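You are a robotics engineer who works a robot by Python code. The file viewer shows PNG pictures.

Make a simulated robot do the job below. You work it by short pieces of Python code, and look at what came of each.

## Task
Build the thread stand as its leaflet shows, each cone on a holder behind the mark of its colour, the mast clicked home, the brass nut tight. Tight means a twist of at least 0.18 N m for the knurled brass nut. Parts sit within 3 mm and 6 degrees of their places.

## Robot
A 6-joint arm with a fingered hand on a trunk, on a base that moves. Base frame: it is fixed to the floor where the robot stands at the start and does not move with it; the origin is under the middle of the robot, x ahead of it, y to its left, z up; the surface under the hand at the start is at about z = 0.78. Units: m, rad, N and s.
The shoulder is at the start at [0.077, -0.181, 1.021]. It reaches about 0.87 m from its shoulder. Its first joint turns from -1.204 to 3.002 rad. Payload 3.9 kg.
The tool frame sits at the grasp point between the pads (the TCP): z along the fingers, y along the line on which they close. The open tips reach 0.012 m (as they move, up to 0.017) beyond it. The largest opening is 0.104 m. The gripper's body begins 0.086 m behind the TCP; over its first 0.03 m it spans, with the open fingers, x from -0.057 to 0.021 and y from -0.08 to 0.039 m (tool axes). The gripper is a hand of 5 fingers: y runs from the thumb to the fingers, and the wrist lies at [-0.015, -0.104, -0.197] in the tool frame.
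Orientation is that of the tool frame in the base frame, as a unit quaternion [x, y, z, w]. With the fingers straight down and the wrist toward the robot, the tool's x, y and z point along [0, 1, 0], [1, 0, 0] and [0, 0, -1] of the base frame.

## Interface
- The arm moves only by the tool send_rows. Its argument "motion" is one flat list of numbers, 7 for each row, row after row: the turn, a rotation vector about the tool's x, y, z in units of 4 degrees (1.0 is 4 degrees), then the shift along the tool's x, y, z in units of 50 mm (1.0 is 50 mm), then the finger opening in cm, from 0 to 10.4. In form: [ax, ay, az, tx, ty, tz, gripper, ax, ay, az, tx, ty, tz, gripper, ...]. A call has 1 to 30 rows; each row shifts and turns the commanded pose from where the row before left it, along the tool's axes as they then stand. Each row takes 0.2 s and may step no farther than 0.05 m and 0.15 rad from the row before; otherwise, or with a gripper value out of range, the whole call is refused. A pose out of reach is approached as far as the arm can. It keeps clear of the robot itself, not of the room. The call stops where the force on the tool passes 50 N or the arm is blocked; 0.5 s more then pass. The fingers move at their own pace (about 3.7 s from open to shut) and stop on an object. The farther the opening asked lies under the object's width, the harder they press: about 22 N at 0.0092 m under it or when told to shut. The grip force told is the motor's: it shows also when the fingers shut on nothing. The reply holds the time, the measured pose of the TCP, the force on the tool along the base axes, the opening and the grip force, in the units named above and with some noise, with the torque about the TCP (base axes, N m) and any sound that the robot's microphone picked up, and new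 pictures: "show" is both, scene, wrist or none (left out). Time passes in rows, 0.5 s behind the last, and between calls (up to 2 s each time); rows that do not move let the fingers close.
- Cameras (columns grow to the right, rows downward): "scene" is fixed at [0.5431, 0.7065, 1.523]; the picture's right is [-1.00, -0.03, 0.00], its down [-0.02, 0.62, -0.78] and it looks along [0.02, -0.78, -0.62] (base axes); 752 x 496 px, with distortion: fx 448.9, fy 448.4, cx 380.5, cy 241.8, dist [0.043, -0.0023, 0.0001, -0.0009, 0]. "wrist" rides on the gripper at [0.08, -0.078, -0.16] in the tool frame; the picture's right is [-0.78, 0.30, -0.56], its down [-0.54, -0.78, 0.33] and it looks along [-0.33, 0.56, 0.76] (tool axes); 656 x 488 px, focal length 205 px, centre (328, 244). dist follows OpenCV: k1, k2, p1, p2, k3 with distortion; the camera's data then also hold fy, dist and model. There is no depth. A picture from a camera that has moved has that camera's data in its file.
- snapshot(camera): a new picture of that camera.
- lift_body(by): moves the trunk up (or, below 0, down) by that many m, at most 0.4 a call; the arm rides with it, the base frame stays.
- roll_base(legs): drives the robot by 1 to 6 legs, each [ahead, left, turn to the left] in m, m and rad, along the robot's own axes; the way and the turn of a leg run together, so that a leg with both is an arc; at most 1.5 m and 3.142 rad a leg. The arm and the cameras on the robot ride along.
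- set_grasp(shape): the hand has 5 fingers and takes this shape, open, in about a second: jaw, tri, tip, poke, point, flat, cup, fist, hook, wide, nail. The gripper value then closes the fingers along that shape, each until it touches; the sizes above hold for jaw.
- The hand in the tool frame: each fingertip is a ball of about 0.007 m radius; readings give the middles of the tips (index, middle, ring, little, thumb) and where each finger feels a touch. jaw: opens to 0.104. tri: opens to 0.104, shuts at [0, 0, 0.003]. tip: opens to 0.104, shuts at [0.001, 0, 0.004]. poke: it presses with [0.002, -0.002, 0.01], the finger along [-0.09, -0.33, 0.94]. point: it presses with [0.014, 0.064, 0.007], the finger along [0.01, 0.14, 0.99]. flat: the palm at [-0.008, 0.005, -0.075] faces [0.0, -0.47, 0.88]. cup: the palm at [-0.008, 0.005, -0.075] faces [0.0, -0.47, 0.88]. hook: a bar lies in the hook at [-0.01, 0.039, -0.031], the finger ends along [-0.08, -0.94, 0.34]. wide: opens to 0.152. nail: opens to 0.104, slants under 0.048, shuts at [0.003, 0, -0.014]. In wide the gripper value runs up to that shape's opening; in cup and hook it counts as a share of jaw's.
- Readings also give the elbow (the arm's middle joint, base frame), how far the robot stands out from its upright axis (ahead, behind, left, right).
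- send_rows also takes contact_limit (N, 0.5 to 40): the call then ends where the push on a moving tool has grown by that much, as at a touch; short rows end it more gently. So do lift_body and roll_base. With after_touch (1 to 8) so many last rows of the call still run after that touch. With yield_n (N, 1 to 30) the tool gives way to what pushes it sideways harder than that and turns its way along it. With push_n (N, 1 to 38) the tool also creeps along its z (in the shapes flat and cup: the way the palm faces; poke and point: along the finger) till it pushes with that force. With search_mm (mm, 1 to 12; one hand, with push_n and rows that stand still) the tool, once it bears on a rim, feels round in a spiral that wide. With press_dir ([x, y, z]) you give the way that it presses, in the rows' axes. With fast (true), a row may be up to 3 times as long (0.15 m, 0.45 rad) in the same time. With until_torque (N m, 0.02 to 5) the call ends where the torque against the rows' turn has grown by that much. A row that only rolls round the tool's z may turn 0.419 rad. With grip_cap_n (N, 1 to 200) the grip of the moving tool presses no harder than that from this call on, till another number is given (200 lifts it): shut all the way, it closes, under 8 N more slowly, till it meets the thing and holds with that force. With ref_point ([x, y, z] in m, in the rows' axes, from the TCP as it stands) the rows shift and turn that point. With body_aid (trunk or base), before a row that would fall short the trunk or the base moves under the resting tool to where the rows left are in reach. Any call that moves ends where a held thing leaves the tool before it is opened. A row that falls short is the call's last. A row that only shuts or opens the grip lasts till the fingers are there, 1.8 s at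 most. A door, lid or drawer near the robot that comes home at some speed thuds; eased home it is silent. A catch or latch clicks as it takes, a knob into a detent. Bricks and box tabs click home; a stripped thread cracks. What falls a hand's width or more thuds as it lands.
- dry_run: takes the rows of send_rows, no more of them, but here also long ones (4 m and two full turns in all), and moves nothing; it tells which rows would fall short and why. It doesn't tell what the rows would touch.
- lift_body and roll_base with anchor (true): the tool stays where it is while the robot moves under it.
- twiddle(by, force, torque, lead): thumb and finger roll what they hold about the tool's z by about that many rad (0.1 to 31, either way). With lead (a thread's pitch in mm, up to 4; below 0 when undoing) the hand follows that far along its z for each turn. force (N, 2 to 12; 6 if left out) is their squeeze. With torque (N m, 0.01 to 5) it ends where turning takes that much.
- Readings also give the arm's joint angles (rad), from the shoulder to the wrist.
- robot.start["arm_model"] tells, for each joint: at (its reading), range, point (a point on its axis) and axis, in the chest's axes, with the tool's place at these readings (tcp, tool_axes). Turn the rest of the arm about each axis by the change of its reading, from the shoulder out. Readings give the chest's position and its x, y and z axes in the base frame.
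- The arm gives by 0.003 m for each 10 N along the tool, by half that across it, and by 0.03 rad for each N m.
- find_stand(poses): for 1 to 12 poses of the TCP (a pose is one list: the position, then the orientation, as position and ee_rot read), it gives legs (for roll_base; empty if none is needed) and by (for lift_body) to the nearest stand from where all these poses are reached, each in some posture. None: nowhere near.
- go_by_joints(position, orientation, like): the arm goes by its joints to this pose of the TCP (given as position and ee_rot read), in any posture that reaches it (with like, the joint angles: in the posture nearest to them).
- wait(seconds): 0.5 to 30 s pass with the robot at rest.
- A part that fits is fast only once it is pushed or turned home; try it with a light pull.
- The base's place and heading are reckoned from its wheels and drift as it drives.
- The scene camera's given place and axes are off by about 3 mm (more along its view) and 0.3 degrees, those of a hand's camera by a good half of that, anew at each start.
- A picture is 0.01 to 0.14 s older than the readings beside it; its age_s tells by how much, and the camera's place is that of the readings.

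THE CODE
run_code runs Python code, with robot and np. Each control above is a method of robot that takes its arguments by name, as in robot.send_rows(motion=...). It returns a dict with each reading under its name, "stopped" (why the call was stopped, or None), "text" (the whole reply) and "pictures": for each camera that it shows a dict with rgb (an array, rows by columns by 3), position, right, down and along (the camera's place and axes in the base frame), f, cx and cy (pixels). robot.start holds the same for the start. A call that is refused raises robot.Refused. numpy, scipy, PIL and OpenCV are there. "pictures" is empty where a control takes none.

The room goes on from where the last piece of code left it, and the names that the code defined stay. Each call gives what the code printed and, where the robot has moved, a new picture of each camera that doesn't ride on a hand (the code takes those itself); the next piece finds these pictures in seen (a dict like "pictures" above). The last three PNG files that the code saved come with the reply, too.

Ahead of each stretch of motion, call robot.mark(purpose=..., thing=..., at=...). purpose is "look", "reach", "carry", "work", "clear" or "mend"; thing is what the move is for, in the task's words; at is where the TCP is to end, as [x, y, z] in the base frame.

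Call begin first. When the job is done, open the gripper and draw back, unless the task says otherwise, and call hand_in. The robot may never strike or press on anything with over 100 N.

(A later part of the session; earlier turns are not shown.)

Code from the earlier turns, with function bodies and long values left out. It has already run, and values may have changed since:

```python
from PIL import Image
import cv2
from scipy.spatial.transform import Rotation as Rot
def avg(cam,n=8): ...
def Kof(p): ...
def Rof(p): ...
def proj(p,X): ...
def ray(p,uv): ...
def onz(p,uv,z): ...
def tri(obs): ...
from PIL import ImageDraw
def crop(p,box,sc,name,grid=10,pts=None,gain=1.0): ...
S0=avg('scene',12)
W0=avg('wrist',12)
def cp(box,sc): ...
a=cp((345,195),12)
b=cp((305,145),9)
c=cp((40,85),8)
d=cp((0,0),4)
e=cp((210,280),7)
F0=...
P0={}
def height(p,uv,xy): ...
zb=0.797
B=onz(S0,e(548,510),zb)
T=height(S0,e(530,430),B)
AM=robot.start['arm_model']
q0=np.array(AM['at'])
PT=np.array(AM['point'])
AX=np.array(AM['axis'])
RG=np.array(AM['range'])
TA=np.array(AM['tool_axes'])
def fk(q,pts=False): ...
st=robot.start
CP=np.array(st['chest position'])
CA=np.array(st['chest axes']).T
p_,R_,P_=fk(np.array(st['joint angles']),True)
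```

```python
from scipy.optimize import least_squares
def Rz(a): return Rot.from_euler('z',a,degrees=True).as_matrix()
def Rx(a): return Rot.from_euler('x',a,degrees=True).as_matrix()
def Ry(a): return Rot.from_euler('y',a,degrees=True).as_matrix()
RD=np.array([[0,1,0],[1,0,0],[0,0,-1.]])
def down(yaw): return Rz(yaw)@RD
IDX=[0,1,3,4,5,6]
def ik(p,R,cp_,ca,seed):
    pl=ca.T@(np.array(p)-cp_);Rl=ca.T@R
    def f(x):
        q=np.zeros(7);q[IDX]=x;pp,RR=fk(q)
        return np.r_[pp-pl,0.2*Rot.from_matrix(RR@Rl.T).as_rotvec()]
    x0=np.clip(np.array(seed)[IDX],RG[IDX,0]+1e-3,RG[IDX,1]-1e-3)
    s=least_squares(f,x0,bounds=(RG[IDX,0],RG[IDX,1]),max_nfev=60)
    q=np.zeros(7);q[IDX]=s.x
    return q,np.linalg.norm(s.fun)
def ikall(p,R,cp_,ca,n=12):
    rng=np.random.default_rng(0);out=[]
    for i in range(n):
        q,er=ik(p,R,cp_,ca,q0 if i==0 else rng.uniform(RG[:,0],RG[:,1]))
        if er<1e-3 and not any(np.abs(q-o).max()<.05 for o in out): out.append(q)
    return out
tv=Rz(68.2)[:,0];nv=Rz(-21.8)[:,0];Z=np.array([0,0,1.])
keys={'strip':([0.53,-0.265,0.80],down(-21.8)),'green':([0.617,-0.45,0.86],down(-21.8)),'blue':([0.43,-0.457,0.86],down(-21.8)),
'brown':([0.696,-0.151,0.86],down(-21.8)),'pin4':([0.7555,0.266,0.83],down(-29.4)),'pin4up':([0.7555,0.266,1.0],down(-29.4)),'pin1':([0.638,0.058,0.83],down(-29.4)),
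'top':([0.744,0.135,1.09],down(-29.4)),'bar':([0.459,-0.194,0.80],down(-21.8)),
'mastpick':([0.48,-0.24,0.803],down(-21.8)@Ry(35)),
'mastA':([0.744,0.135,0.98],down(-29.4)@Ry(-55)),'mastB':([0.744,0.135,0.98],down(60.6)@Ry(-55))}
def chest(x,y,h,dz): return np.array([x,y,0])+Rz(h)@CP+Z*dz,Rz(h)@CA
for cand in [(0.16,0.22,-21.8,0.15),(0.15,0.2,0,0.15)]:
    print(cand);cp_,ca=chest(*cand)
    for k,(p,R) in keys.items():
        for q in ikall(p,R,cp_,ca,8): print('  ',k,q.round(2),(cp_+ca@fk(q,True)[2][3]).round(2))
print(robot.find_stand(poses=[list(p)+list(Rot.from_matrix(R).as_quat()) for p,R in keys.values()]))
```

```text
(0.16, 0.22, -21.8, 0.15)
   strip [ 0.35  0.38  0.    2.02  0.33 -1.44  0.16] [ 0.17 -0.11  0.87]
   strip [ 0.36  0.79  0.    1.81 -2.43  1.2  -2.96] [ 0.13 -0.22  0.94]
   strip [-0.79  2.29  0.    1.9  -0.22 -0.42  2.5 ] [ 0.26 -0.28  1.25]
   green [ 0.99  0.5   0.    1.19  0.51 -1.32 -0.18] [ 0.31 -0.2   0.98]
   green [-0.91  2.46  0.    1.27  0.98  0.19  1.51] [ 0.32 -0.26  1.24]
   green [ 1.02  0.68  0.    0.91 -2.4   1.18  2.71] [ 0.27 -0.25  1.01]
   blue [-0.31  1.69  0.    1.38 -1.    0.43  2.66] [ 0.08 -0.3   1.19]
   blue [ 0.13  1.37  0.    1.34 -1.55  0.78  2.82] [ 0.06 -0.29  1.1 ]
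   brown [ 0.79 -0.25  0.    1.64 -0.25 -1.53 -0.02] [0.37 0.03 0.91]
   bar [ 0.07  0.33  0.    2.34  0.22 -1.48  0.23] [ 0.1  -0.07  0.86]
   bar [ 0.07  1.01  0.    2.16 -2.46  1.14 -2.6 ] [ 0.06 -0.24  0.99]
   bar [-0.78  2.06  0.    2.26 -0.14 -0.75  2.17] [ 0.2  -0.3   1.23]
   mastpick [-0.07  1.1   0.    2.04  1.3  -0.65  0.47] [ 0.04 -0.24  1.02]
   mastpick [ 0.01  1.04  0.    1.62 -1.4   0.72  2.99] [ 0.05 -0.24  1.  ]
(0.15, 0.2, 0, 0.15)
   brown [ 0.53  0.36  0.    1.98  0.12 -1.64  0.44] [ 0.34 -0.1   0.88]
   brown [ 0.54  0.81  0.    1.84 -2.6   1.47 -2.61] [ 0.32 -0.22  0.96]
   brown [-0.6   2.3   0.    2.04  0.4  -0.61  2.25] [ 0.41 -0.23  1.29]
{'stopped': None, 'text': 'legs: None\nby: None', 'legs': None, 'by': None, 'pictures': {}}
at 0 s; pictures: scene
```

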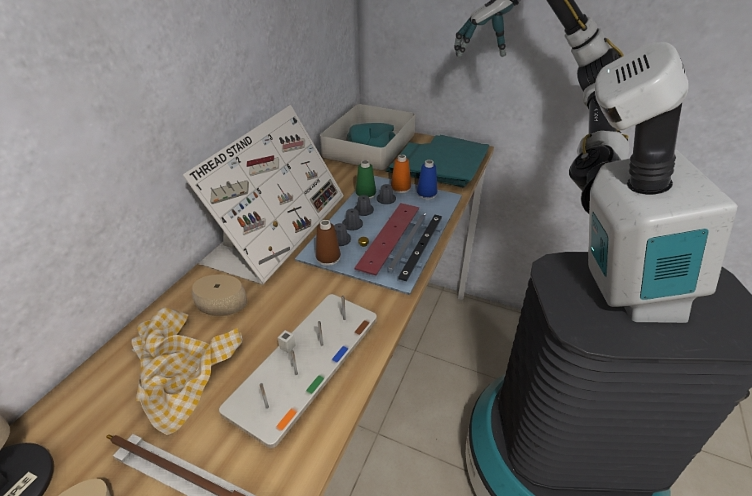

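```python
AXn=AX/np.maximum(np.linalg.norm(AX,axis=1,keepdims=True),1e-9)
def skew(v): return np.array([[0,-v[2],v[1]],[v[2],0,-v[0]],[-v[1],v[0],0]])
KK=[skew(a_) for a_ in AXn]; TC=np.array(AM['tcp']); TR=Rot.from_matrix(TA.T).as_matrix()
def fkb(Q):
    N=len(Q);R=np.tile(np.eye(3),(N,1,1));t=np.zeros((N,3));P=[];A=[]
    for j,i in enumerate(IDX):
        P.append(R@PT[i]+t);A.append(R@AXn[i]);th=(Q[:,j]-q0[i])[:,None,None]
        Ri=np.eye(3)+np.sin(th)*KK[i]+(1-np.cos(th))*(KK[i]@KK[i])
        t=np.einsum('nij,nj->ni',R,PT[i]-Ri@PT[i])+t;R=R@Ri
    return R@TC+t,R@TR,np.stack(P,1),np.stack(A,1)
LO=RG[IDX,0];HI=RG[IDX,1]
def jac(p,P,A): return np.concatenate([np.cross(A,p[:,None]-P),0.2*A],2).transpose(0,2,1)
def ikb(pl,Rl,Q,it=40):
    Q=Q.copy()
    for k in range(it):
        p,R,P,A=fkb(Q)
        er=np.c_[pl-p,0.2*Rot.from_matrix(Rl@R.transpose(0,2,1)).as_rotvec()]
        J=jac(p,P,A);en=np.linalg.norm(er,axis=1)
        dq=np.linalg.solve(J.transpose(0,2,1)@J+(1e-5+0.05*en**2)[:,None,None]*np.eye(6),np.einsum('nji,nj->ni',J,er)[...,None])[...,0]
        dq*=np.minimum(1,0.5/np.maximum(np.abs(dq).max(1),1e-9))[:,None]
        Q=np.clip(Q+dq,LO,HI)
    return Q,en,np.linalg.svd(J,compute_uv=False)[:,-1],P
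# reach map for a downward hand, robot frame, for tool yaws
import time
seeds=np.array([[1.03,2.0,1.5,2.0,-1.7,0],[0.5,0.5,1.8,0.3,-1.4,0.2],[1.0,1.2,1.5,1.2,-1.5,0],[-0.7,2.2,1.9,0,-0.5,2.3]])
def rmap(yaw,z,dz):
    xs=np.arange(0.85,-0.45,-0.05);ys=np.arange(0.3,-0.95,-0.05)
    G=np.array([[x,y,z] for x in xs for y in ys]);cp_,ca=chest(0,0,0,dz)
    pl=(G-cp_)@ca;Rl=np.tile(ca.T@down(yaw),(len(G),1,1));best=np.zeros(len(G))
    for s_ in seeds:
        Q,en,sv,P=ikb(pl,Rl,np.tile(s_,(len(G),1)));best=np.maximum(best,np.where((en<1e-3)&(Q[:,4]<0),sv,0))
    B=best.reshape(len(xs),len(ys))
    return ['%5.2f '%x+''.join('.' if v==0 else str(min(9,int(v*100))) for v in r) for x,r in zip(xs,B)]
t0=time.time()
for z,dz in [(0.83,0),(1.05,0),(0.83,0.15)]:
    print(z,dz,'y from .3 to -.9; yaws 0,-30,-60,-90')
    for r in zip(*[rmap(yw,z,dz) for yw in (0,-30,-60,-90)]): print(' '.join(r))
print(time.time()-t0)
```

```text
................0.  0.05 .........................  0.05 .........................
-0.00 ......................... -0.00 ......................... -0.00 ......................... -0.00 .........................
-0.05 ......................... -0.05 ......................... -0.05 ......................... -0.05 .........................
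-0.10 ......................... -0.10 ......................1.. -0.10 ......................... -0.10 .........................
-0.15 ......................... -0.15 ......................... -0.15 ......................... -0.15 .........................
-0.20 ......................... -0.20 ......................... -0.20 ....................3.... -0.20 .........................
-0.25 ......................... -0.25 ....................1.... -0.25 ....................5.... -0.25 .....................4...
-0.30 ......................... -0.30 ...................1..... -0.30 ...................54.... -0.30 ..................5554...
-0.35 ......................... -0.35 ......................... -0.35 ...................4..... -0.35 ..................6651...
-0.40 ......................... -0.40 ......................... -0.40 ..................2...... -0.40 .................7650....
1.05 0 y from .3 to -.9; yaws 0,-30,-60,-90
 0.85 .........................  0.85 .........................  0.85 .........................  0.85 .........................
 0.80 .........................  0.80 .........................  0.80 .........................  0.80 .........................
 0.75 ......24555431...........  0.75 ........244432...........  0.75 .........................  0.75 .........................
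 0.70 .......888887652.........  0.70 ........788877641........  0.70 ........35566542.........  0.70 .........................
 0.65 ..............764........  0.65 ..............8763.......  0.65 ..............8753.......  0.65 ..............53.........
 0.60 ................54.......  0.60 ................764......  0.60 ................7641.....  0.60 ................64.......
 0.55 ..............44433......  0.55 ...............44453.....  0.55 ................55641....  0.55 ..................53.....
 0.50 .............3343332.....  0.50 ..............5544442....  0.50 ...............6655540...  0.50 .................6653....
 0.45 .............33212221....  0.45 .............444322331...  0.45 ...............6554443...  0.45 ................766552...
 0.40 ............21.....12....  0.40 .............42.....22...  0.40 ..............5421.1331..  0.40 ...............76554441..
 0.35 ............1.......1....  0.35 .............2.......10..  0.35 ..............3......12..  0.35 ...............5....233..
 0.30 .....................1...  0.30 ......................1..  0.30 ......................10.  0.30 ..............5.......21.
 0.25 .....................1...  0.25 ......................1..  0.25 .......................1.  0.25 .......................2.
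 0.20 .........................  0.20 ......................1..  0.20 .......................1.  0.20 .......................1.
 0.15 .........................  0.15 ......................1..  0.15 .......................1.  0.15 .......................0.
 0.10 .........................  0.10 ......................1..  0.10 ..........4............1.  0.10 ...........4.............
 0.05 .........................  0.05 ......................2..  0.05 ..........4............1.  0.05 ..........355..........0.
-0.00 ......................... -0.00 ......................1.. -0.00 ......................11. -0.00 ..........466..........1.
-0.05 ......................... -0.05 ......................... -0.05 ......................2.. -0.05 ..........5..6.........2.
-0.10 ......................... -0.10 ......................... -0.10 ......................2.. -0.10 ......................21.
-0.15 ......................... -0.15 ......................... -0.15 ......................... -0.15 ................5....33..
-0.20 ......................... -0.20 ......................... -0.20 .....................2... -0.20 .....................42..
-0.25 ......................... -0.25 ......................... -0.25 ....................3.... -0.25 .....................4...
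-0.30 ......................... -0.30 ......................... -0.30 ......................... -0.30 ....................4....
-0.35 ......................... -0.35 ......................... -0.35 ......................... -0.35 ...................5.....
-0.40 ......................... -0.40 ......................... -0.40 ......................... -0.40 ..................4......
0.83 0.15 y from .3 to -.9; yaws 0,-30,-60,-90
 0.85 .........................  0.85 .........................  0.85 .........................  0.85 .........................
 0.80 ........0220.............  0.80 .........................  0.80 .........................  0.80 .........................
 0.75 ......577888753..........  0.75 .......466777642.........  0.75 .........13332...........  0.75 .........................
 0.70 .......9999999763........  0.70 ........9999998752.......  0.70 ........677887764........  0.70 ..........23331..........
 0.65 ........9999999864.......  0.65 .........9999999864......  0.65 .........9999999763......  0.65 .........677777641.......
 0.60 .........9999888764......  0.60 .........99999998764.....  0.60 ..........9999999874.....  0.60 .........8999999864......
 0.55 .........88777666553.....  0.55 ..........99887776653....  0.55 ..........99999887764....  0.55 ..........99999998751....
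 0.50 .........767554322332....  0.50 ..........878765433442...  0.50 ...........99877766553...  0.50 ..........999998877651...
 0.45 ..........7642.....02....  0.45 ...........6653.....13...  0.45 ...........877654201442..  0.45 ...........99.66665554...
 0.40 ..........541........1...  0.40 ...........542........1..  0.40 ...........66540......2..  0.40 ...........88..54200233..
 0.35 .....................1...  0.35 ......................0..  0.35 ............540........1.  0.35 ............7.42......21.
 0.30 .........................  0.30 .........................  0.30 .........................  0.30 ............6..........1.
 0.25 .........................  0.25 .......................0.  0.25 .........................  0.25 ............5............
 0.20 .........................  0.20 .......................0.  0.20 .........................  0.20 ........................1
 0.15 .........................  0.15 .........................  0.15 .........................  0.15 .........................
 0.10 .........................  0.10 .........................  0.10 .........................  0.10 .........................
 0.05 .........................  0.05 .........................  0.05 .........................  0.05 .........................
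-0.00 ......................... -0.00 ......................... -0.00 ......................... -0.00 .........................
-0.05 ......................... -0.05 ......................... -0.05 ......................... -0.05 .........................
-0.10 ......................... -0.10 ......................... -0.10 ......................... -0.10 .........................
-0.15 ......................... -0.15 ......................... -0.15 ......................... -0.15 .........................
-0.20 ......................... -0.20 ......................... -0.20 ......................... -0.20 .........................
-0.25 ......................... -0.25 ......................... -0.25 .....................0... -0.25 .........................
-0.30 ......................... -0.30 ......................... -0.30 ......................... -0.30 .........................
-0.35 ......................... -0.35 .................2....... -0.35 .................6.1..... -0.35 ...............887.......
-0.40 ......................... -0.40 ......................... -0.40 .................3....... -0.40 ................87.......
6.252061605453491
at 0 s; pictures: none, as the robot has not moved
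```

```python
def detJ(Q):
    p,R,P,A=fkb(np.atleast_2d(Q));return np.linalg.det(jac(p,P,A))
print(detJ(q0[IDX]),detJ(seeds))
def rmap(yaw,z,dz):
    xs=np.arange(0.85,0.15,-0.05);ys=np.arange(0.3,-0.95,-0.05)
    G=np.array([[x,y,z] for x in xs for y in ys]);cp_,ca=chest(0,0,0,dz)
    pl=(G-cp_)@ca;Rl=np.tile(ca.T@down(yaw),(len(G),1,1));best=np.zeros(len(G))
    for s_ in seeds[1:3]:
        Q,en,sv,P=ikb(pl,Rl,np.tile(s_,(len(G),1)));best=np.maximum(best,np.where((en<1e-3)&(Q[:,4]<0),sv,0))
    B=best.reshape(len(xs),len(ys))
    return ['%5.2f '%x+''.join('.' if v==0 else str(min(9,int(v*100))) for v in r) for x,r in zip(xs,B)]
for z,dz in [(0.83,0.1),(0.83,0.2),(0.83,0.3),(1.05,0.2)]:
    print(z,dz,'y from .3 to -.9; yaws 90,45,0,-45,-90')
    for r in zip(*[rmap(yw,z,dz) for yw in (90,45,0,-45,-90)]): print(' '.join(r))
```

```text
99999988753....
 0.50 ............776..........  0.50 ........55555443443......  0.50 ..........65442...132....  0.50 ...........87654332343...  0.50 ................766653...
 0.45 ...........665554........  0.45 ..........431....121.....  0.45 ..........532.......1....  0.45 ...........6643......22..  0.45 ...........9.....444441..
 0.40 ..........54322233.......  0.40 ...................2.....  0.40 .....................1...  0.40 ...........553........0..  0.40 ...........7.........23..
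 0.35 ..........30......2......  0.35 ....................0....  0.35 .........................  0.35 .......................1.  0.35 .......................1.
 0.30 ...................1.....  0.30 ....................0....  0.30 .........................  0.30 .........................  0.30 .........................
 0.25 .........................  0.25 .........................  0.25 ......................0..  0.25 .........................  0.25 ........................0
 0.20 .........................  0.20 .........................  0.20 ......................0..  0.20 .........................  0.20 .........................
0.83 0.2 y from .3 to -.9; yaws 90,45,0,-45,-90
 0.85 .........................  0.85 .........................  0.85 .........................  0.85 .........................  0.85 .........................
 0.80 .........................  0.80 .........................  0.80 .........................  0.80 .........................  0.80 .........................
 0.75 .........................  0.75 .......111...............  0.75 ......45677664...........  0.75 ........0344430..........  0.75 .........................
 0.70 .........................  0.70 .....677877641...........  0.70 .......899999875.........  0.70 ........778888763........  0.70 ............0............
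 0.65 ....03455431.............  0.65 ......999999764..........  0.65 ........9999999863.......  0.65 .........9999999862......  0.65 ........456676653........
 0.60 .....788887653...........  0.60 .......9999998652........  0.60 ........99999998763......  0.60 .........99999999863.....  0.60 .........8999998753......
 0.55 ......9999987641.........  0.55 .......98888887652.......  0.55 .........98888877652.....  0.55 ..........99999988763....  0.55 ..........9999999864.....
 0.50 ......8..88887642........  0.50 ........77777665540......  0.50 .........87776655544.....  0.50 ..........899887766652...  0.50 ..........99999988764....
 0.45 ..........77766541.......  0.45 ........66655433343......  0.45 ..........66543...132....  0.45 ...........87765433344...  0.45 ...........99988766654...
 0.40 ..........66554443.......  0.40 ........55442....131.....  0.40 ..........5540......2....  0.40 ...........76541.....22..  0.40 ...........898765444442..
 0.35 .........4543212232......  0.35 .........431.......2.....  0.35 ..........541........1...  0.35 ...........6540.......2..  0.35 ............87542....23..
 0.30 .........331.....02......  0.30 ...................1.....  0.30 .....................1...  0.30 ............52...........  0.30 ............7641.......2.
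 0.25 ...................1.....  0.25 ....................1....  0.25 .........................  0.25 .......................1.  0.25 ............652........1.
 0.20 ...................1.....  0.20 ....................1....  0.20 .........................  0.20 .......................1.  0.20 ............54...........
0.83 0.3 y from .3 to -.9; yaws 90,45,0,-45,-90
 0.85 .........................  0.85 .........................  0.85 .........................  0.85 .........................  0.85 .........................
 0.80 .........................  0.80 .........................  0.80 .........................  0.80 .........................  0.80 .........................
 0.75 .........................  0.75 .........................  0.75 .........................  0.75 .........................  0.75 .........................
 0.70 .........................  0.70 ......13332..............  0.70 ......466788652..........  0.70 ........2455542..........  0.70 .........................
 0.65 .........................  0.65 .....788887652...........  0.65 .......7889998750........  0.65 ........778888764........  0.65 ..........0221...........
 0.60 ....24555542.............  0.60 ......999999864..........  0.60 ........8999998752.......  0.60 .........8999999862......  0.60 ........466777653........
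 0.55 .....889988753...........  0.55 .......9999998651........  0.55 ........89999988652......  0.55 .........89999999863.....  0.55 .........8999998763......
 0.50 ......9999987640.........  0.50 .......99999887640.......  0.50 .........9999987654......  0.50 ..........89999998762....  0.50 ..........9999999864.....
 0.45 ......99999987641........  0.45 .......88888777654.......  0.45 .........88888865543.....  0.45 ..........88999998764....  0.45 ..........99999999864....
 0.40 .......7788887654........  0.40 ........77776665542......  0.40 .........888777543341....  0.40 ..........788887766543...  0.40 ...........99999888763...
 0.35 .......66677665543.......  0.35 ........76665433343......  0.35 ..........77764200032....  0.35 ...........78876543333...  0.35 ...........99988766665...
 0.30 ........56665444441......  0.30 ........665541..1231.....  0.30 ..........76630....23....  0.30 ...........777641..0121..  0.30 ...........888765544553..
 0.25 ........55543212332......  0.25 ........65552.....22.....  0.25 ..........6641......2....  0.25 ...........77641.....12..  0.25 ............887542..244..
 0.20 ........44430...023......  0.20 ........5554.......2.....  0.20 ..........652............  0.20 ...........6653.......1..  0.20 ............77641....130.
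1.05 0.2 y from .3 to -.9; yaws 90,45,0,-45,-90
 0.85 .........................  0.85 .........................  0.85 .........................  0.85 .........................  0.85 .........................
 0.80 .........................  0.80 .........................  0.80 .......344442............  0.80 .........................  0.80 .........................
 0.75 .........................  0.75 .....35555530............  0.75 .......888887652.........  0.75 ........56777653.........  0.75 .........................
 0.70 ......0221...............  0.70 ......899987652..........  0.70 ........999999864........  0.70 .........999998764.......  0.70 ........03455542.........
 0.65 .....6...................  0.65 ......9999988764.........  0.65 ........99999887651......  0.65 .........99999998751.....  0.65 .............88764.......
 0.60 .........................  0.60 ...........7776540.......  0.60 .........87776666541.....  0.60 ..........99998877652....  0.60 ...............98753.....
 0.55 .........................  0.55 ...........6665553.......  0.55 .............4443343.....  0.55 ..........8....5555541...  0.55 .................7753....
 0.50 .........................  0.50 ...........44332333......  0.50 .............2.....22....  0.50 ...............32..133...  0.50 ..................5553...
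 0.45 ...........6555..........  0.45 ..........32......21.....  0.45 .....................0...  0.45 .............41.......2..  0.45 ...................3332..
 0.40 ..........4321.02........  0.40 ...................1.....  0.40 .....................0...  0.40 .........................  0.40 ..............42......2..
 0.35 ..........2..............  0.35 ....................1....  0.35 .........................  0.35 .......................0.  0.35 .......................1.
 0.30 .........................  0.30 .........................  0.30 ......................0..  0.30 .........................  0.30 .........................
 0.25 .........................  0.25 .........................  0.25 .........................  0.25 .........................  0.25 .........................
 0.20 .........................  0.20 .........................  0.20 .........................  0.20 .........................  0.20 .........................
at 0 s; pictures: none, as the robot has not moved
```

```python
print(detJ(q0[IDX]),detJ(seeds))
yw=np.arange(-112,70,15)
def opts(xy,zs,Rs): return [[(np.array([xy[0],xy[1],z]),R) for z in zs] for R in Rs]
free=[down(y) for y in yw]
tilts=[25,35,45,55]
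KEYS={'strip':opts((0.53,-0.265),(0.80,0.92),[down(-21.8)]),'stripP':opts((0.68,0.131),(0.80,0.9),[down(-29.4)]),
'green':opts((0.617,-0.45),(0.86,0.98),free),'orange':opts((0.51,-0.488),(0.86,0.98),free),'blue':opts((0.43,-0.457),(0.86,0.98),free),
'ho1':opts((0.674,-0.228),(0.82,0.93),free),'pin4':opts((0.7555,0.266),(0.83,0.97),free),
'top':opts((0.744,0.135),(1.03,1.08),[down(-29.4)]),'bar':opts((0.459,-0.194),(0.8,0.95),[down(-21.8)]),
'mast':[[(np.array([0.48,-0.24,0.803]),down(-21.8)@Ry(a_)),(np.array([0.744,0.135,0.98]),down(-29.4+k)@Ry(a_-90))] for k in (0,90,180,270) for a_ in tilts]}
allp=np.array([p for v in KEYS.values() for o in v for p,R in o]);allR=np.array([R for v in KEYS.values() for o in v for p,R in o])
def score(cand,verbose=False):
    cp_,ca=chest(*cand);pl=(allp-cp_)@ca;Rl=ca.T@allR
    Q,en,sv,P=ikb(pl,Rl,np.tile(seeds[1],(len(pl),1)),30)
    m=np.minimum(np.minimum(Q-LO,HI-Q).min(1),sv*6);m=np.where(en<1e-3,m,-en*5)
    i=0;out={}
    for k,v in KEYS.items():
        mm=m[i:i+2*len(v)].reshape(-1,2).min(1);j=mm.argmax();out[k]=mm[j]
        if verbose: print(k,mm.round(2),Q[i+2*j].round(2),Q[i+2*j+1].round(2))
        i+=2*len(v)
    return out
res=[]
t0=time.time()
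for h in (-40,-30,-20,-10,0,10):
  for t_ in (0.25,0.3,0.35,0.4,0.45,0.5,0.55):
    for dz in (0.15,0.25):
        xy=0.14*nv+t_*tv;o=score((xy[0],xy[1],h,dz));res.append((round(min(o.values()),2),h,t_,dz,min(o,key=o.get)))
res.sort(reverse=True);print(time.time()-t0)
for r in res[:14]:print(r)
_,h,t_,dz,_=res[0];xy=0.14*nv+t_*tv;score((xy[0],xy[1],h,dz),True)
```

```text
[0.0001] [ 0.0001 -0.0002 -0.0001  0.0001]
2.623802423477173
(np.float64(-0.57), -20, 0.55, 0.25, 'bar')
(np.float64(-0.71), -20, 0.5, 0.25, 'bar')
(np.float64(-0.76), -20, 0.55, 0.15, 'pin4')
(np.float64(-0.8), -30, 0.55, 0.25, 'top')
(np.float64(-0.83), -10, 0.45, 0.25, 'bar')
(np.float64(-0.83), -20, 0.5, 0.15, 'pin4')
(np.float64(-0.84), 0, 0.35, 0.25, 'stripP')
(np.float64(-0.85), -10, 0.55, 0.25, 'bar')
(np.float64(-0.91), -10, 0.55, 0.15, 'bar')
(np.float64(-0.93), 10, 0.25, 0.25, 'stripP')
(np.float64(-0.93), -10, 0.45, 0.15, 'bar')
(np.float64(-0.95), 10, 0.3, 0.15, 'mast')
(np.float64(-0.95), -30, 0.55, 0.15, 'pin4')
(np.float64(-0.98), -10, 0.5, 0.25, 'bar')
strip [-0.16] [ 0.04  1.09  1.33  1.36 -0.62 -0.32] [-0.35  1.68  1.43  2.12 -0.4  -0.44]
stripP [0.05] [ 0.05 -0.26  2.04 -0.29 -1.17  0.05] [ 0.18 -0.35  2.27 -0.36 -1.5  -0.09]
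green [-0.41 -0.38 -0.34 -0.35 -0.38 -0.46 -0.52 -0.61 -0.64 -0.74 -0.79 -0.83 -0.87] [ 1.03  0.68  0.53  0.17 -0.85  0.54] [ 1.58  0.71  0.03 -0.06 -0.82  0.38]
orange [-0.43 -0.41 -0.39 -0.41 -0.48 -0.52 -0.57 -0.69 -0.77 -0.77 -0.86 -0.9  -0.92] [ 1.28  0.8   0.03  0.29 -0.6   0.21] [ 1.55  0.86  0.03  0.12 -0.8   0.14]
blue [-0.25 -0.13 -0.07 -0.31 -0.35 -0.44 -0.54 -0.59 -0.62 -0.64 -0.8  -0.79 -0.79] [ 0.73  0.95  0.58  0.62 -0.82  0.36] [ 0.7   1.15  0.8   0.7  -1.03  0.46]
ho1 [ 0.28  0.37  0.47  0.47  0.43  0.4   0.37  0.35  0.27  0.06 -0.2  -0.31 -0.36] [ 0.6   0.47  1.23 -0.09 -1.23  1.02] [ 0.65  0.58  1.49  0.01 -1.53  0.96]
pin4 [-1.27 -1.47 -1.65 -1.8  -1.92 -1.94 -1.55 -1.23 -0.93 -0.63 -0.38 -0.3  -0.47] [ 0.39 -0.34  1.87  0.28 -1.79 -1.17] [ 0.6  -0.4   2.11  0.21 -2.01 -1.03]
top [-0.13] [ 0.65 -0.4   2.2  -0.57 -1.85 -0.17] [ 0.8  -0.4   2.2  -0.62 -2.   -0.21]
bar [-0.57] [-0.66  1.31  1.36 -0.37  0.2   1.71] [-0.57  1.85  1.43  2.56 -0.48 -0.66]
mast [-0.62 -0.73 -0.81 -0.82  0.06 -0.14 -0.39 -0.45 -0.34 -0.44 -0.58 -0.75 -0.64 -0.67 -0.76 -0.68] [ 0.2   1.12  0.87  2.06 -1.04 -0.84] [ 0.02  0.04  2.46  0.57 -1.1  -1.74]
at 0 s; pictures: none, as the robot has not moved
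```

```python
KEYS.update({'ho4':opts((0.554,-0.4265),(0.82,0.93),free),'ho3':opts((0.618,-0.3646),(0.82,0.93),free),'ho2':opts((0.646,-0.296),(0.82,0.93),free),
'brown':opts((0.696,-0.151),(0.86,0.98),free),'pin3':opts((0.7166,0.196),(0.83,0.97),free),'pin2':opts((0.677,0.127),(0.83,0.97),free),'pin1':opts((0.638,0.057),(0.83,0.97),free),
'nut':opts((0.61,-0.208),(0.8,0.9),free)})
allp=np.array([p for v in KEYS.values() for o in v for p,R in o]);allR=np.array([R for v in KEYS.values() for o in v for p,R in o])
res=[];t0=time.time()
for h in (-45,-35,-25,-15,-5,5,15):
  for t_ in (0.2,0.25,0.3,0.35,0.4,0.45,0.5,0.55,0.6):
   for n_ in (-0.05,0,0.05,0.1,0.14):
    for dz in (0.15,0.22,0.29):
        xy=n_*nv+t_*tv;res.append(((h,n_,t_,dz),score((xy[0],xy[1],h,dz))))
print(time.time()-t0)
def best(ks,n=3):
    print(ks)
    for c_,o in sorted(res,key=lambda r:-min(r[1][k] for k in ks))[:n]: print('   ',c_,round(min(o[k] for k in ks),2),min(ks,key=o.get))
best(list(KEYS));best(['strip','stripP']);best(['strip','stripP','ho1','ho2','ho3','ho4','pin1','pin2','pin3','pin4']);best(['ho1','pin4']);best(['orange','pin4']);best(['green','pin3']);best(['blue','pin2']);best(['mast']);best(['mast','bar','top','nut']);best(['bar','top'])
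```

```text
59.275989294052124
['strip', 'stripP', 'green', 'orange', 'blue', 'ho1', 'pin4', 'top', 'bar', 'mast', 'ho4', 'ho3', 'ho2', 'brown', 'pin3', 'pin2', 'pin1', 'nut']
    (-5, -0.05, 0.25, 0.29) -0.19 stripP
    (-5, -0.05, 0.3, 0.29) -0.33 bar
    (-5, -0.05, 0.25, 0.22) -0.34 stripP
['strip', 'stripP']
    (-5, -0.05, 0.4, 0.29) 0.22 stripP
    (-15, -0.05, 0.5, 0.15) 0.22 stripP
    (-5, -0.05, 0.45, 0.29) 0.21 strip
['strip', 'stripP', 'ho1', 'ho2', 'ho3', 'ho4', 'pin1', 'pin2', 'pin3', 'pin4']
    (5, -0.05, 0.2, 0.29) -0.01 pin4
    (-5, -0.05, 0.35, 0.22) -0.05 ho4
    (-5, -0.05, 0.3, 0.29) -0.06 ho4
['ho1', 'pin4']
    (15, -0.05, 0.25, 0.29) 0.39 pin4
    (5, -0.05, 0.35, 0.29) 0.37 pin4
    (15, -0.05, 0.3, 0.29) 0.36 ho1
['orange', 'pin4']
    (5, -0.05, 0.25, 0.22) 0.19 pin4
    (5, -0.05, 0.25, 0.15) 0.19 orange
    (5, 0, 0.25, 0.29) 0.17 pin4
['green', 'pin3']
    (5, -0.05, 0.2, 0.22) 0.26 pin3
    (5, 0, 0.25, 0.29) 0.25 pin3
    (5, -0.05, 0.2, 0.15) 0.21 pin3
['blue', 'pin2']
    (-5, -0.05, 0.3, 0.29) 0.27 blue
    (-5, -0.05, 0.25, 0.29) 0.26 pin2
    (-5, -0.05, 0.35, 0.29) 0.21 blue
['mast']
    (5, -0.05, 0.3, 0.29) 0.27 mast
    (-5, 0, 0.4, 0.29) 0.26 mast
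    (-5, -0.05, 0.4, 0.22) 0.25 mast
['mast', 'bar', 'top', 'nut']
    (-25, -0.05, 0.5, 0.15) -0.03 top
    (-15, -0.05, 0.4, 0.29) -0.04 top
    (-25, 0, 0.55, 0.15) -0.05 mast
['bar', 'top']
    (-25, -0.05, 0.6, 0.22) 0.21 top
    (-25, -0.05, 0.6, 0.15) 0.18 top
    (-25, 0, 0.6, 0.29) 0.18 top
at 0 s; pictures: none, as the robot has not moved
```

```python
t0=time.time()
for h in (-30,-20,-10,0,10):
  for t_ in (0.15,0.2,0.25,0.3,0.35,0.4,0.45,0.5,0.55,0.6):
   for n_ in (-0.2,-0.16,-0.12,-0.08,-0.04):
    for dz in (0.08,0.15,0.22,0.29):
        xy=n_*nv+t_*tv;res.append(((h,n_,t_,dz),score((xy[0],xy[1],h,dz))))
print(time.time()-t0)
best(list(KEYS));best(['strip','stripP']);best(['strip','stripP','ho1','ho2','ho3','ho4','pin1','pin2','pin3','pin4']);best(['orange','pin4','green','blue','pin3','ho3','ho4','brown']);best(['mast']);best(['mast','bar','top','nut']);best(['bar','top'])
```

```text
61.17257618904114
['strip', 'stripP', 'green', 'orange', 'blue', 'ho1', 'pin4', 'top', 'bar', 'mast', 'ho4', 'ho3', 'ho2', 'brown', 'pin3', 'pin2', 'pin1', 'nut']
    (0, -0.08, 0.2, 0.22) -0.14 bar
    (0, -0.04, 0.2, 0.29) -0.18 stripP
    (0, -0.12, 0.2, 0.15) -0.19 green
['strip', 'stripP']
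    (10, -0.16, 0.25, 0.29) 0.3 strip
    (0, -0.2, 0.3, 0.15) 0.29 stripP
    (0, -0.2, 0.3, 0.08) 0.29 stripP
['strip', 'stripP', 'ho1', 'ho2', 'ho3', 'ho4', 'pin1', 'pin2', 'pin3', 'pin4']
    (0, -0.12, 0.25, 0.08) 0.1 stripP
    (0, -0.12, 0.25, 0.15) 0.08 ho3
    (0, -0.08, 0.25, 0.22) 0.05 stripP
['orange', 'pin4', 'green', 'blue', 'pin3', 'ho3', 'ho4', 'brown']
    (5, -0.05, 0.2, 0.15) 0.06 blue
    (0, -0.08, 0.2, 0.08) 0.04 pin4
    (0, -0.04, 0.2, 0.15) 0.02 pin4
['mast']
    (10, -0.2, 0.15, 0.22) 0.3 mast
    (10, -0.16, 0.15, 0.22) 0.29 mast
    (0, -0.2, 0.25, 0.08) 0.29 mast
['mast', 'bar', 'top', 'nut']
    (0, -0.16, 0.25, 0.22) 0.18 bar
    (-10, -0.16, 0.4, 0.08) 0.18 top
    (-10, -0.12, 0.4, 0.22) 0.16 bar
['bar', 'top']
    (-10, -0.16, 0.45, 0.22) 0.3 bar
    (-10, -0.12, 0.45, 0.29) 0.28 top
    (-10, -0.16, 0.5, 0.22) 0.27 bar
at 0 s; pictures: none, as the robot has not moved
```

```python
from scipy.spatial.transform import Slerp
def state(n=1):
    ss=[robot.snapshot(camera='wrist') for _ in range(n)]
    return ss
ss=state(6);print(ss[0].keys());print(ss[0]['text'][:300])
print(np.array([s['pictures']['wrist']['position'] for s in ss]).std(0),np.array([s['pictures']['wrist']['along'] for s in ss]).std(0))
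SC=np.mean([P0[k] for k in ('h1','h2','h3','h4')],0);print(SC)
G=SC-0.033*tv
cp_,ca=chest(0,0,0,0.26)
def iks(p,R,cp_,ca,seed=seeds[1]):
    Q,en,sv,P=ikb(((np.array(p)-cp_)@ca)[None],(ca.T@R)[None],np.array(seed,float)[None]);return Q[0],en[0],sv[0]
pre=G+Z*0.13
q,en,sv=iks(pre,down(-21.8),cp_,ca);print(q,en,sv,iks(G,down(-21.8),cp_,ca))
def q7(q): return [float(v) for v in np.insert(q,2,0)]
def brief(r):
    print({k:r[k] for k in r if k not in('text','pictures','elbow','stands out','chest axes','trunk travel left (down, up)')})
robot.mark(purpose='reach',thing='felt strip',at=[float(v) for v in G])
r=robot.lift_body(by=0.26);brief(r);print(r['chest axes'])
W1=avg('wrist',8)
r=robot.go_by_joints(position=list(map(float,pre)),orientation=list(map(float,Rot.from_matrix(down(-21.8)).as_quat())),like=q7(q));brief(r)
r=robot.set_grasp(shape='tri');print(r['text'])
W2=avg('wrist',8);crop(W2,(0,0,656,488),2,'a.png',grid=50)
```

```text
dict_keys(['stopped', 'text', 'taken', 'pictures'])
taken
[0. 0. 0.] [0. 0. 0.]
[ 0.5429 -0.2334  0.802 ]
[ 0.4663 -0.0133  1.9962 -0.2375 -1.5916  0.2988] 1.5629985565194219e-16 0.08254343089306383 (array([ 0.3236, -0.0089,  1.7099, -0.2528, -1.175 ,  0.4036]), np.float64(2.8279773373854904e-16), np.float64(0.09530852388873917))
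{'stopped': None, 'time_s': 3.8, 'position': [0.3008, -0.5813, 1.4229], 'ee_rot': [0.707, 0.707, 0.001, -0.003], 'force': [0.1, 1.0, 0.5], 'moment': [-0.01, -0.04, 0.02], 'finger_gap': 0.1039, 'finger_force': 0.1, 'shape': 'jaw', 'fingertips': [[0.0056, 0.058, 0.0033], [-0.0106, 0.0593, 0.0037], [-0.028, 0.0591, 0.0003], [-0.0433, 0.0571, -0.0191], [-0.0001, -0.0591, 0.002]], 'joint angles': [0.529, 2.072, 0.0, 1.452, 2.082, -1.504, -0.105], 'robot x, y, heading': [-0.0015, 0.0001, 0.0], 'chest position': [-0.0281, -0.0052, 1.2986]}
[[1.0, 0.0001, -0.0088], [0.0, 1.0, 0.0045], [0.0088, -0.0045, 1.0]]
{'stopped': None, 'time_s': 9.7, 'position': [0.5297, -0.2646, 0.9333], 'ee_rot': [0.827, 0.562, 0.001, 0.003], 'force': [0.5, -0.2, 0.3], 'moment': [0.0, -0.01, 0.01], 'finger_gap': 0.1039, 'finger_force': 0.1, 'shape': 'jaw', 'fingertips': [[0.0056, 0.058, 0.0033], [-0.0106, 0.0593, 0.0037], [-0.028, 0.0591, 0.0003], [-0.0433, 0.0571, -0.0191], [-0.0001, -0.0591, 0.002]], 'joint angles': [0.358, -0.016, 0.0, 1.728, -0.244, -1.463, 0.328], 'robot x, y, heading': [-0.0015, 0.0001, 0.0], 'chest position': [-0.0258, -0.0029, 1.2967]}
time_s: 10.6
position: [0.5298, -0.2648, 0.9334]
ee_rot: [0.827, 0.562, 0.001, 0.003]
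force: [0.4, 0.2, -0.2]
moment: [0.01, -0.01, 0.04]
finger_gap: 0.1024
finger_force: 0.0
shape: tri
fingertips: [[0.0079, 0.0577, 0.0034], [-0.0085, 0.0591, 0.0042], [-0.0252, -0.0069, -0.0526], [-0.0356, -0.0087, -0.0555], [-0.0001, -0.0591, 0.002]]
joint angles: [0.358, -0.016, 0.0, 1.728, -0.244, -1.464, 0.328]
elbow: [0.1524, -0.1772, 0.9974]
trunk travel left (down, up): [-0.402, 0.055]
robot x, y, heading: [-0.0015, 0.0001, 0.0]
stands out: [0.601, 0.284, 0.284, 0.33]
chest position: [-0.0258, -0.003, 1.2967]
chest axes: [[0.9999, 0.0, -0.0103], [0.0, 1.0, 0.002], [0.0103, -0.002, 0.9999]]
at 11 s; pictures: scene, a.png
```

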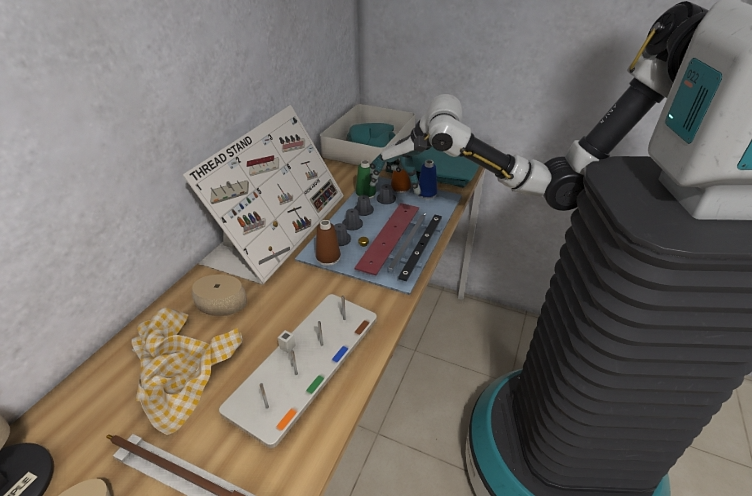

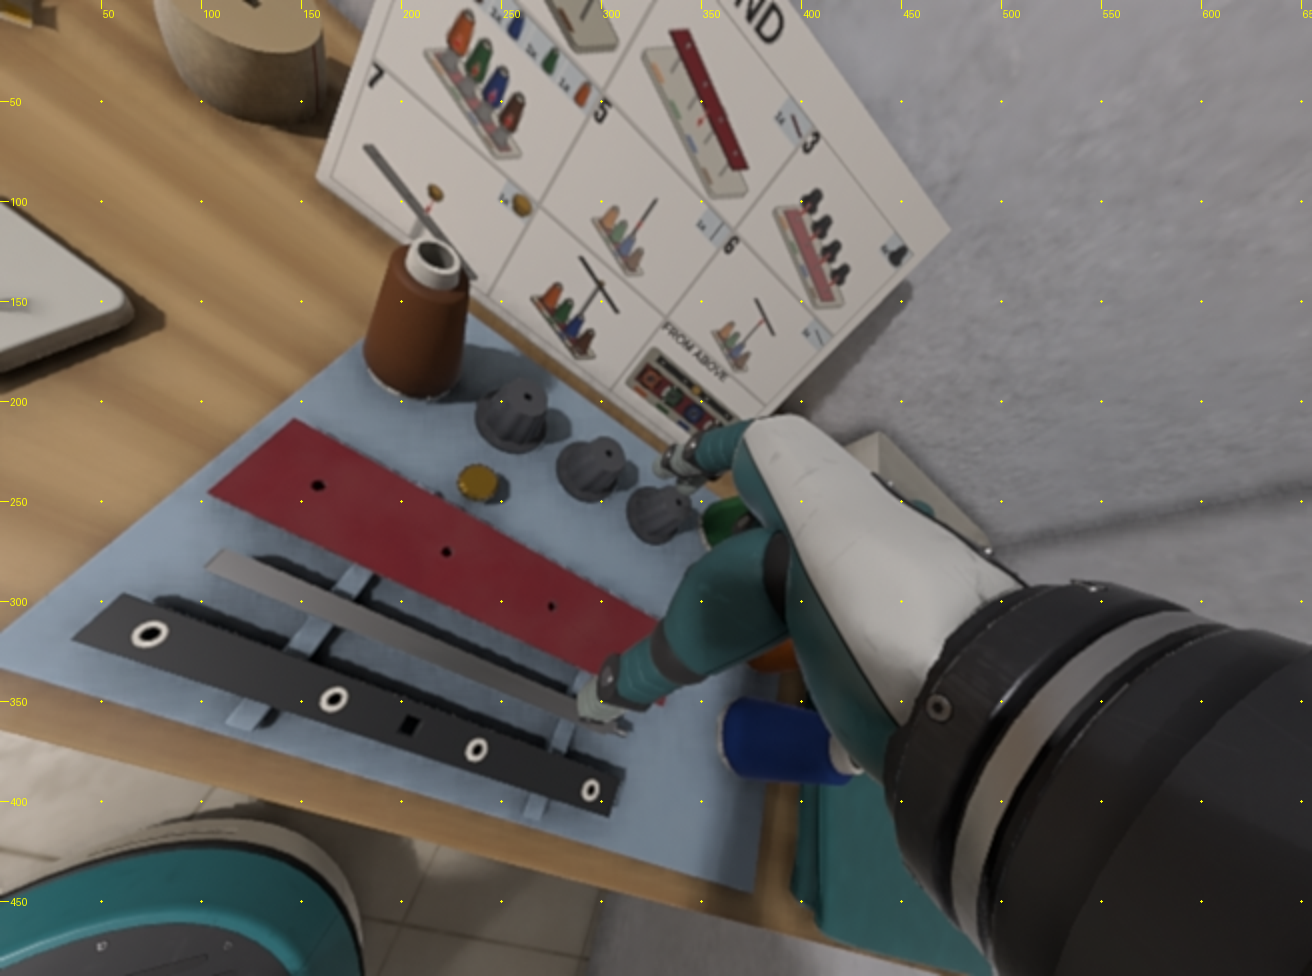

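```python
LAST=r
def topview(p,C,half,res=0.0002,ax=None):
    ex,ey=(np.array([0,-1.,0]),np.array([-1.,0,0])) if ax is None else ax
    hx,hy=(half,half) if np.isscalar(half) else half
    gx=np.arange(-round(hx/res),round(hx/res)+1)*res;gy=np.arange(-round(hy/res),round(hy/res)+1)*res
    X=np.array(C)+gx[None,:,None]*ex+gy[:,None,None]*ey
    uv=proj(p,X.reshape(-1,3)).reshape(len(gy),len(gx),2).astype(np.float32)
    return cv2.remap(p['rgb'].astype(np.float32),uv[...,0],uv[...,1],cv2.INTER_CUBIC),X
def blob(p,C,rad,kind,search=0.004,res=0.0002,pad=0.003):
    # kind: 'dark' disc, 'ring' light ring (rad=(ri,ro))
    ro=rad if np.isscalar(rad) else rad[1]
    im,X=topview(p,C,ro+pad+search,res);g=im[...,0] if kind=='red' else im.mean(2)
    n=round((ro+pad)/res);yy,xx=np.mgrid[-n:n+1,-n:n+1]*res;rr=np.hypot(xx,yy)
    T=((rr>rad[0])&(rr<rad[1])).astype(np.float32) if kind=='ring' else (rr>ro).astype(np.float32)
    T=cv2.GaussianBlur(T,(0,0),0.0006/res)
    M=cv2.matchTemplate(g.astype(np.float32),T,cv2.TM_CCOEFF_NORMED,mask=(rr<=ro+pad).astype(np.float32));M=np.nan_to_num(M,nan=0,posinf=0,neginf=0)
    i,j=np.unravel_index(M.argmax(),M.shape);Xc=X[i+n,j+n]
    return Xc,proj(p,Xc)[0],M.max()
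def showtop(p,C,half,name,res=0.0003,ax=None,pts=None,gain=1.3,step=0.01):
    im,X=topview(p,C,half,res,ax);I=Image.fromarray(np.clip(im*gain,0,255).astype(np.uint8));D=ImageDraw.Draw(I)
    h,w=im.shape[:2];cx,cy=w//2,h//2
    for k in range(-60,61):
        x=cx+k*step/res;y=cy+k*step/res
        D.line([(x,0),(x,6)],fill=(255,255,0));D.text((x+2,6),str(round(k*step*1000)),fill=(255,255,0))
        D.line([(0,y),(6,y)],fill=(255,255,0));D.text((8,y-5),str(round(k*step*1000)),fill=(255,255,0))
        for l in range(-60,61): D.point((x,cy+l*step/res),fill=(255,255,0))
    if pts is not None:
        ex=(X[0,1]-X[0,0])/res;ey=(X[1,0]-X[0,0])/res
        for q in pts:
            x=cx+np.dot(q-C,ex)/res;y=cy+np.dot(q-C,ey)/res;D.ellipse([x-2,y-2,x+2,y+2],fill=(0,255,255))
    I.save(name)
S1=avg('scene',12)
OBS=[]
views={'S0':S0,'W0':W0,'W1':W1,'W2':W2}
for vn,p in views.items():
    for k in ['h1','h2','h3','h4','e1','e2','e3','e4','ho1','ho2','ho3','ho4','brown','green','orange','blue']:
        if vn=='W2' and k in('h4','ho3','ho4','green','orange','blue'): continue
        if k[:2]=='ho': X,uv,sc=blob(p,P0[k],0.0035,'dark',0.006)
        elif k[0]=='h': X,uv,sc=blob(p,P0[k],0.0035,'red',0.006)
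        elif k[0]=='e': X,uv,sc=blob(p,P0[k],(0.003,0.0065),'ring',0.006)
        else: X,uv,sc=blob(p,P0[k],0.009,'dark',0.006,pad=0.003)
        if sc>0.7: OBS.append((vn,k,uv))
        print(vn,k,((X-P0[k])*1000).round(1)[:2],round(float(sc),2),end='; ')
    print()
showtop(W2,SC-0.03*nv,(0.18,0.12),'a.png',ax=(-tv,-nv))
crop(W2,(150,0,480,230),4,'b.png',grid=0)
```

```text
S0 h1 [ 1.4 -2.2] 0.91; S0 h2 [ 1.6 -2. ] 0.89; S0 h3 [ 1.6 -1.4] 0.95; S0 h4 [ 2.  -1.4] 0.95; S0 e1 [ 1.4 -0.4] 0.94; S0 e2 [ 1.6 -0.6] 0.75; S0 e3 [ 1.8 -0.6] 0.69; S0 e4 [ 2.2 -1. ] 0.72; S0 ho1 [ 1.8 -1.4] 0.93; S0 ho2 [ 1.8 -2. ] 0.95; S0 ho3 [ 2.  -2.2] 0.89; S0 ho4 [ 2.4 -2. ] 0.8; S0 brown [ 1.8 -1.4] 0.92; S0 green [ 2.2 -4.4] 0.91; S0 orange [ 2. -2.] 0.67; S0 blue [ 1.8 -1.8] 0.8; 
W0 h1 [-2.4 -0.4] 0.96; W0 h2 [-2.4  0.2] 0.95; W0 h3 [-2.4  0.2] 0.95; W0 h4 [-2.6  0.2] 0.95; W0 e1 [-2.  0.] 0.88; W0 e2 [-2.  0.] 0.89; W0 e3 [-2.2  0.2] 0.87; W0 e4 [-2.6  0.2] 0.9; W0 ho1 [-3.   0.2] 0.95; W0 ho2 [-3.  0.] 0.95; W0 ho3 [-2.8 -1. ] 0.94; W0 ho4 [-3.2 -0.2] 0.95; W0 brown [-1.6 -1. ] 0.85; W0 green [-3.  -0.2] 0.81; W0 orange [-3.2  0. ] 0.88; W0 blue [-2.6 -0.2] 0.9; 
W1 h1 [-4.2  3.8] 0.92; W1 h2 [-4.4  4.2] 0.93; W1 h3 [-4.6  3.8] 0.94; W1 h4 [-5.6  3.8] 0.9; W1 e1 [-4.2  4. ] 0.67; W1 e2 [-3.8  3.8] 0.75; W1 e3 [-4.   3.8] 0.8; W1 e4 [-4.6  4. ] 0.78; W1 ho1 [-5.   4.2] 0.93; W1 ho2 [-4.2  4. ] 0.95; W1 ho3 [-4.4  3.6] 0.93; W1 ho4 [-4.6  3.4] 0.95; W1 brown [-3.2  3.2] 0.78; W1 green [-4.2  4. ] 0.78; W1 orange [-4.8  3.4] 0.8; W1 blue [-4.6  3.2] 0.81; 
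W2 h1 [-0.8  2.2] 0.96; W2 h2 [-0.6  3.2] 0.95; W2 h3 [-0.4  4. ] 0.92; W2 e1 [0.  1.8] 0.8; W2 e2 [0.4 2.6] 0.88; W2 e3 [0.2 2.8] 0.92; W2 e4 [0.4 4.2] 0.93; W2 ho1 [-2.   3.6] 0.94; W2 ho2 [-1.6  3.8] 0.95; W2 brown [-1.6  1.6] 0.94;
at 11 s; pictures: a.png, b.png
```

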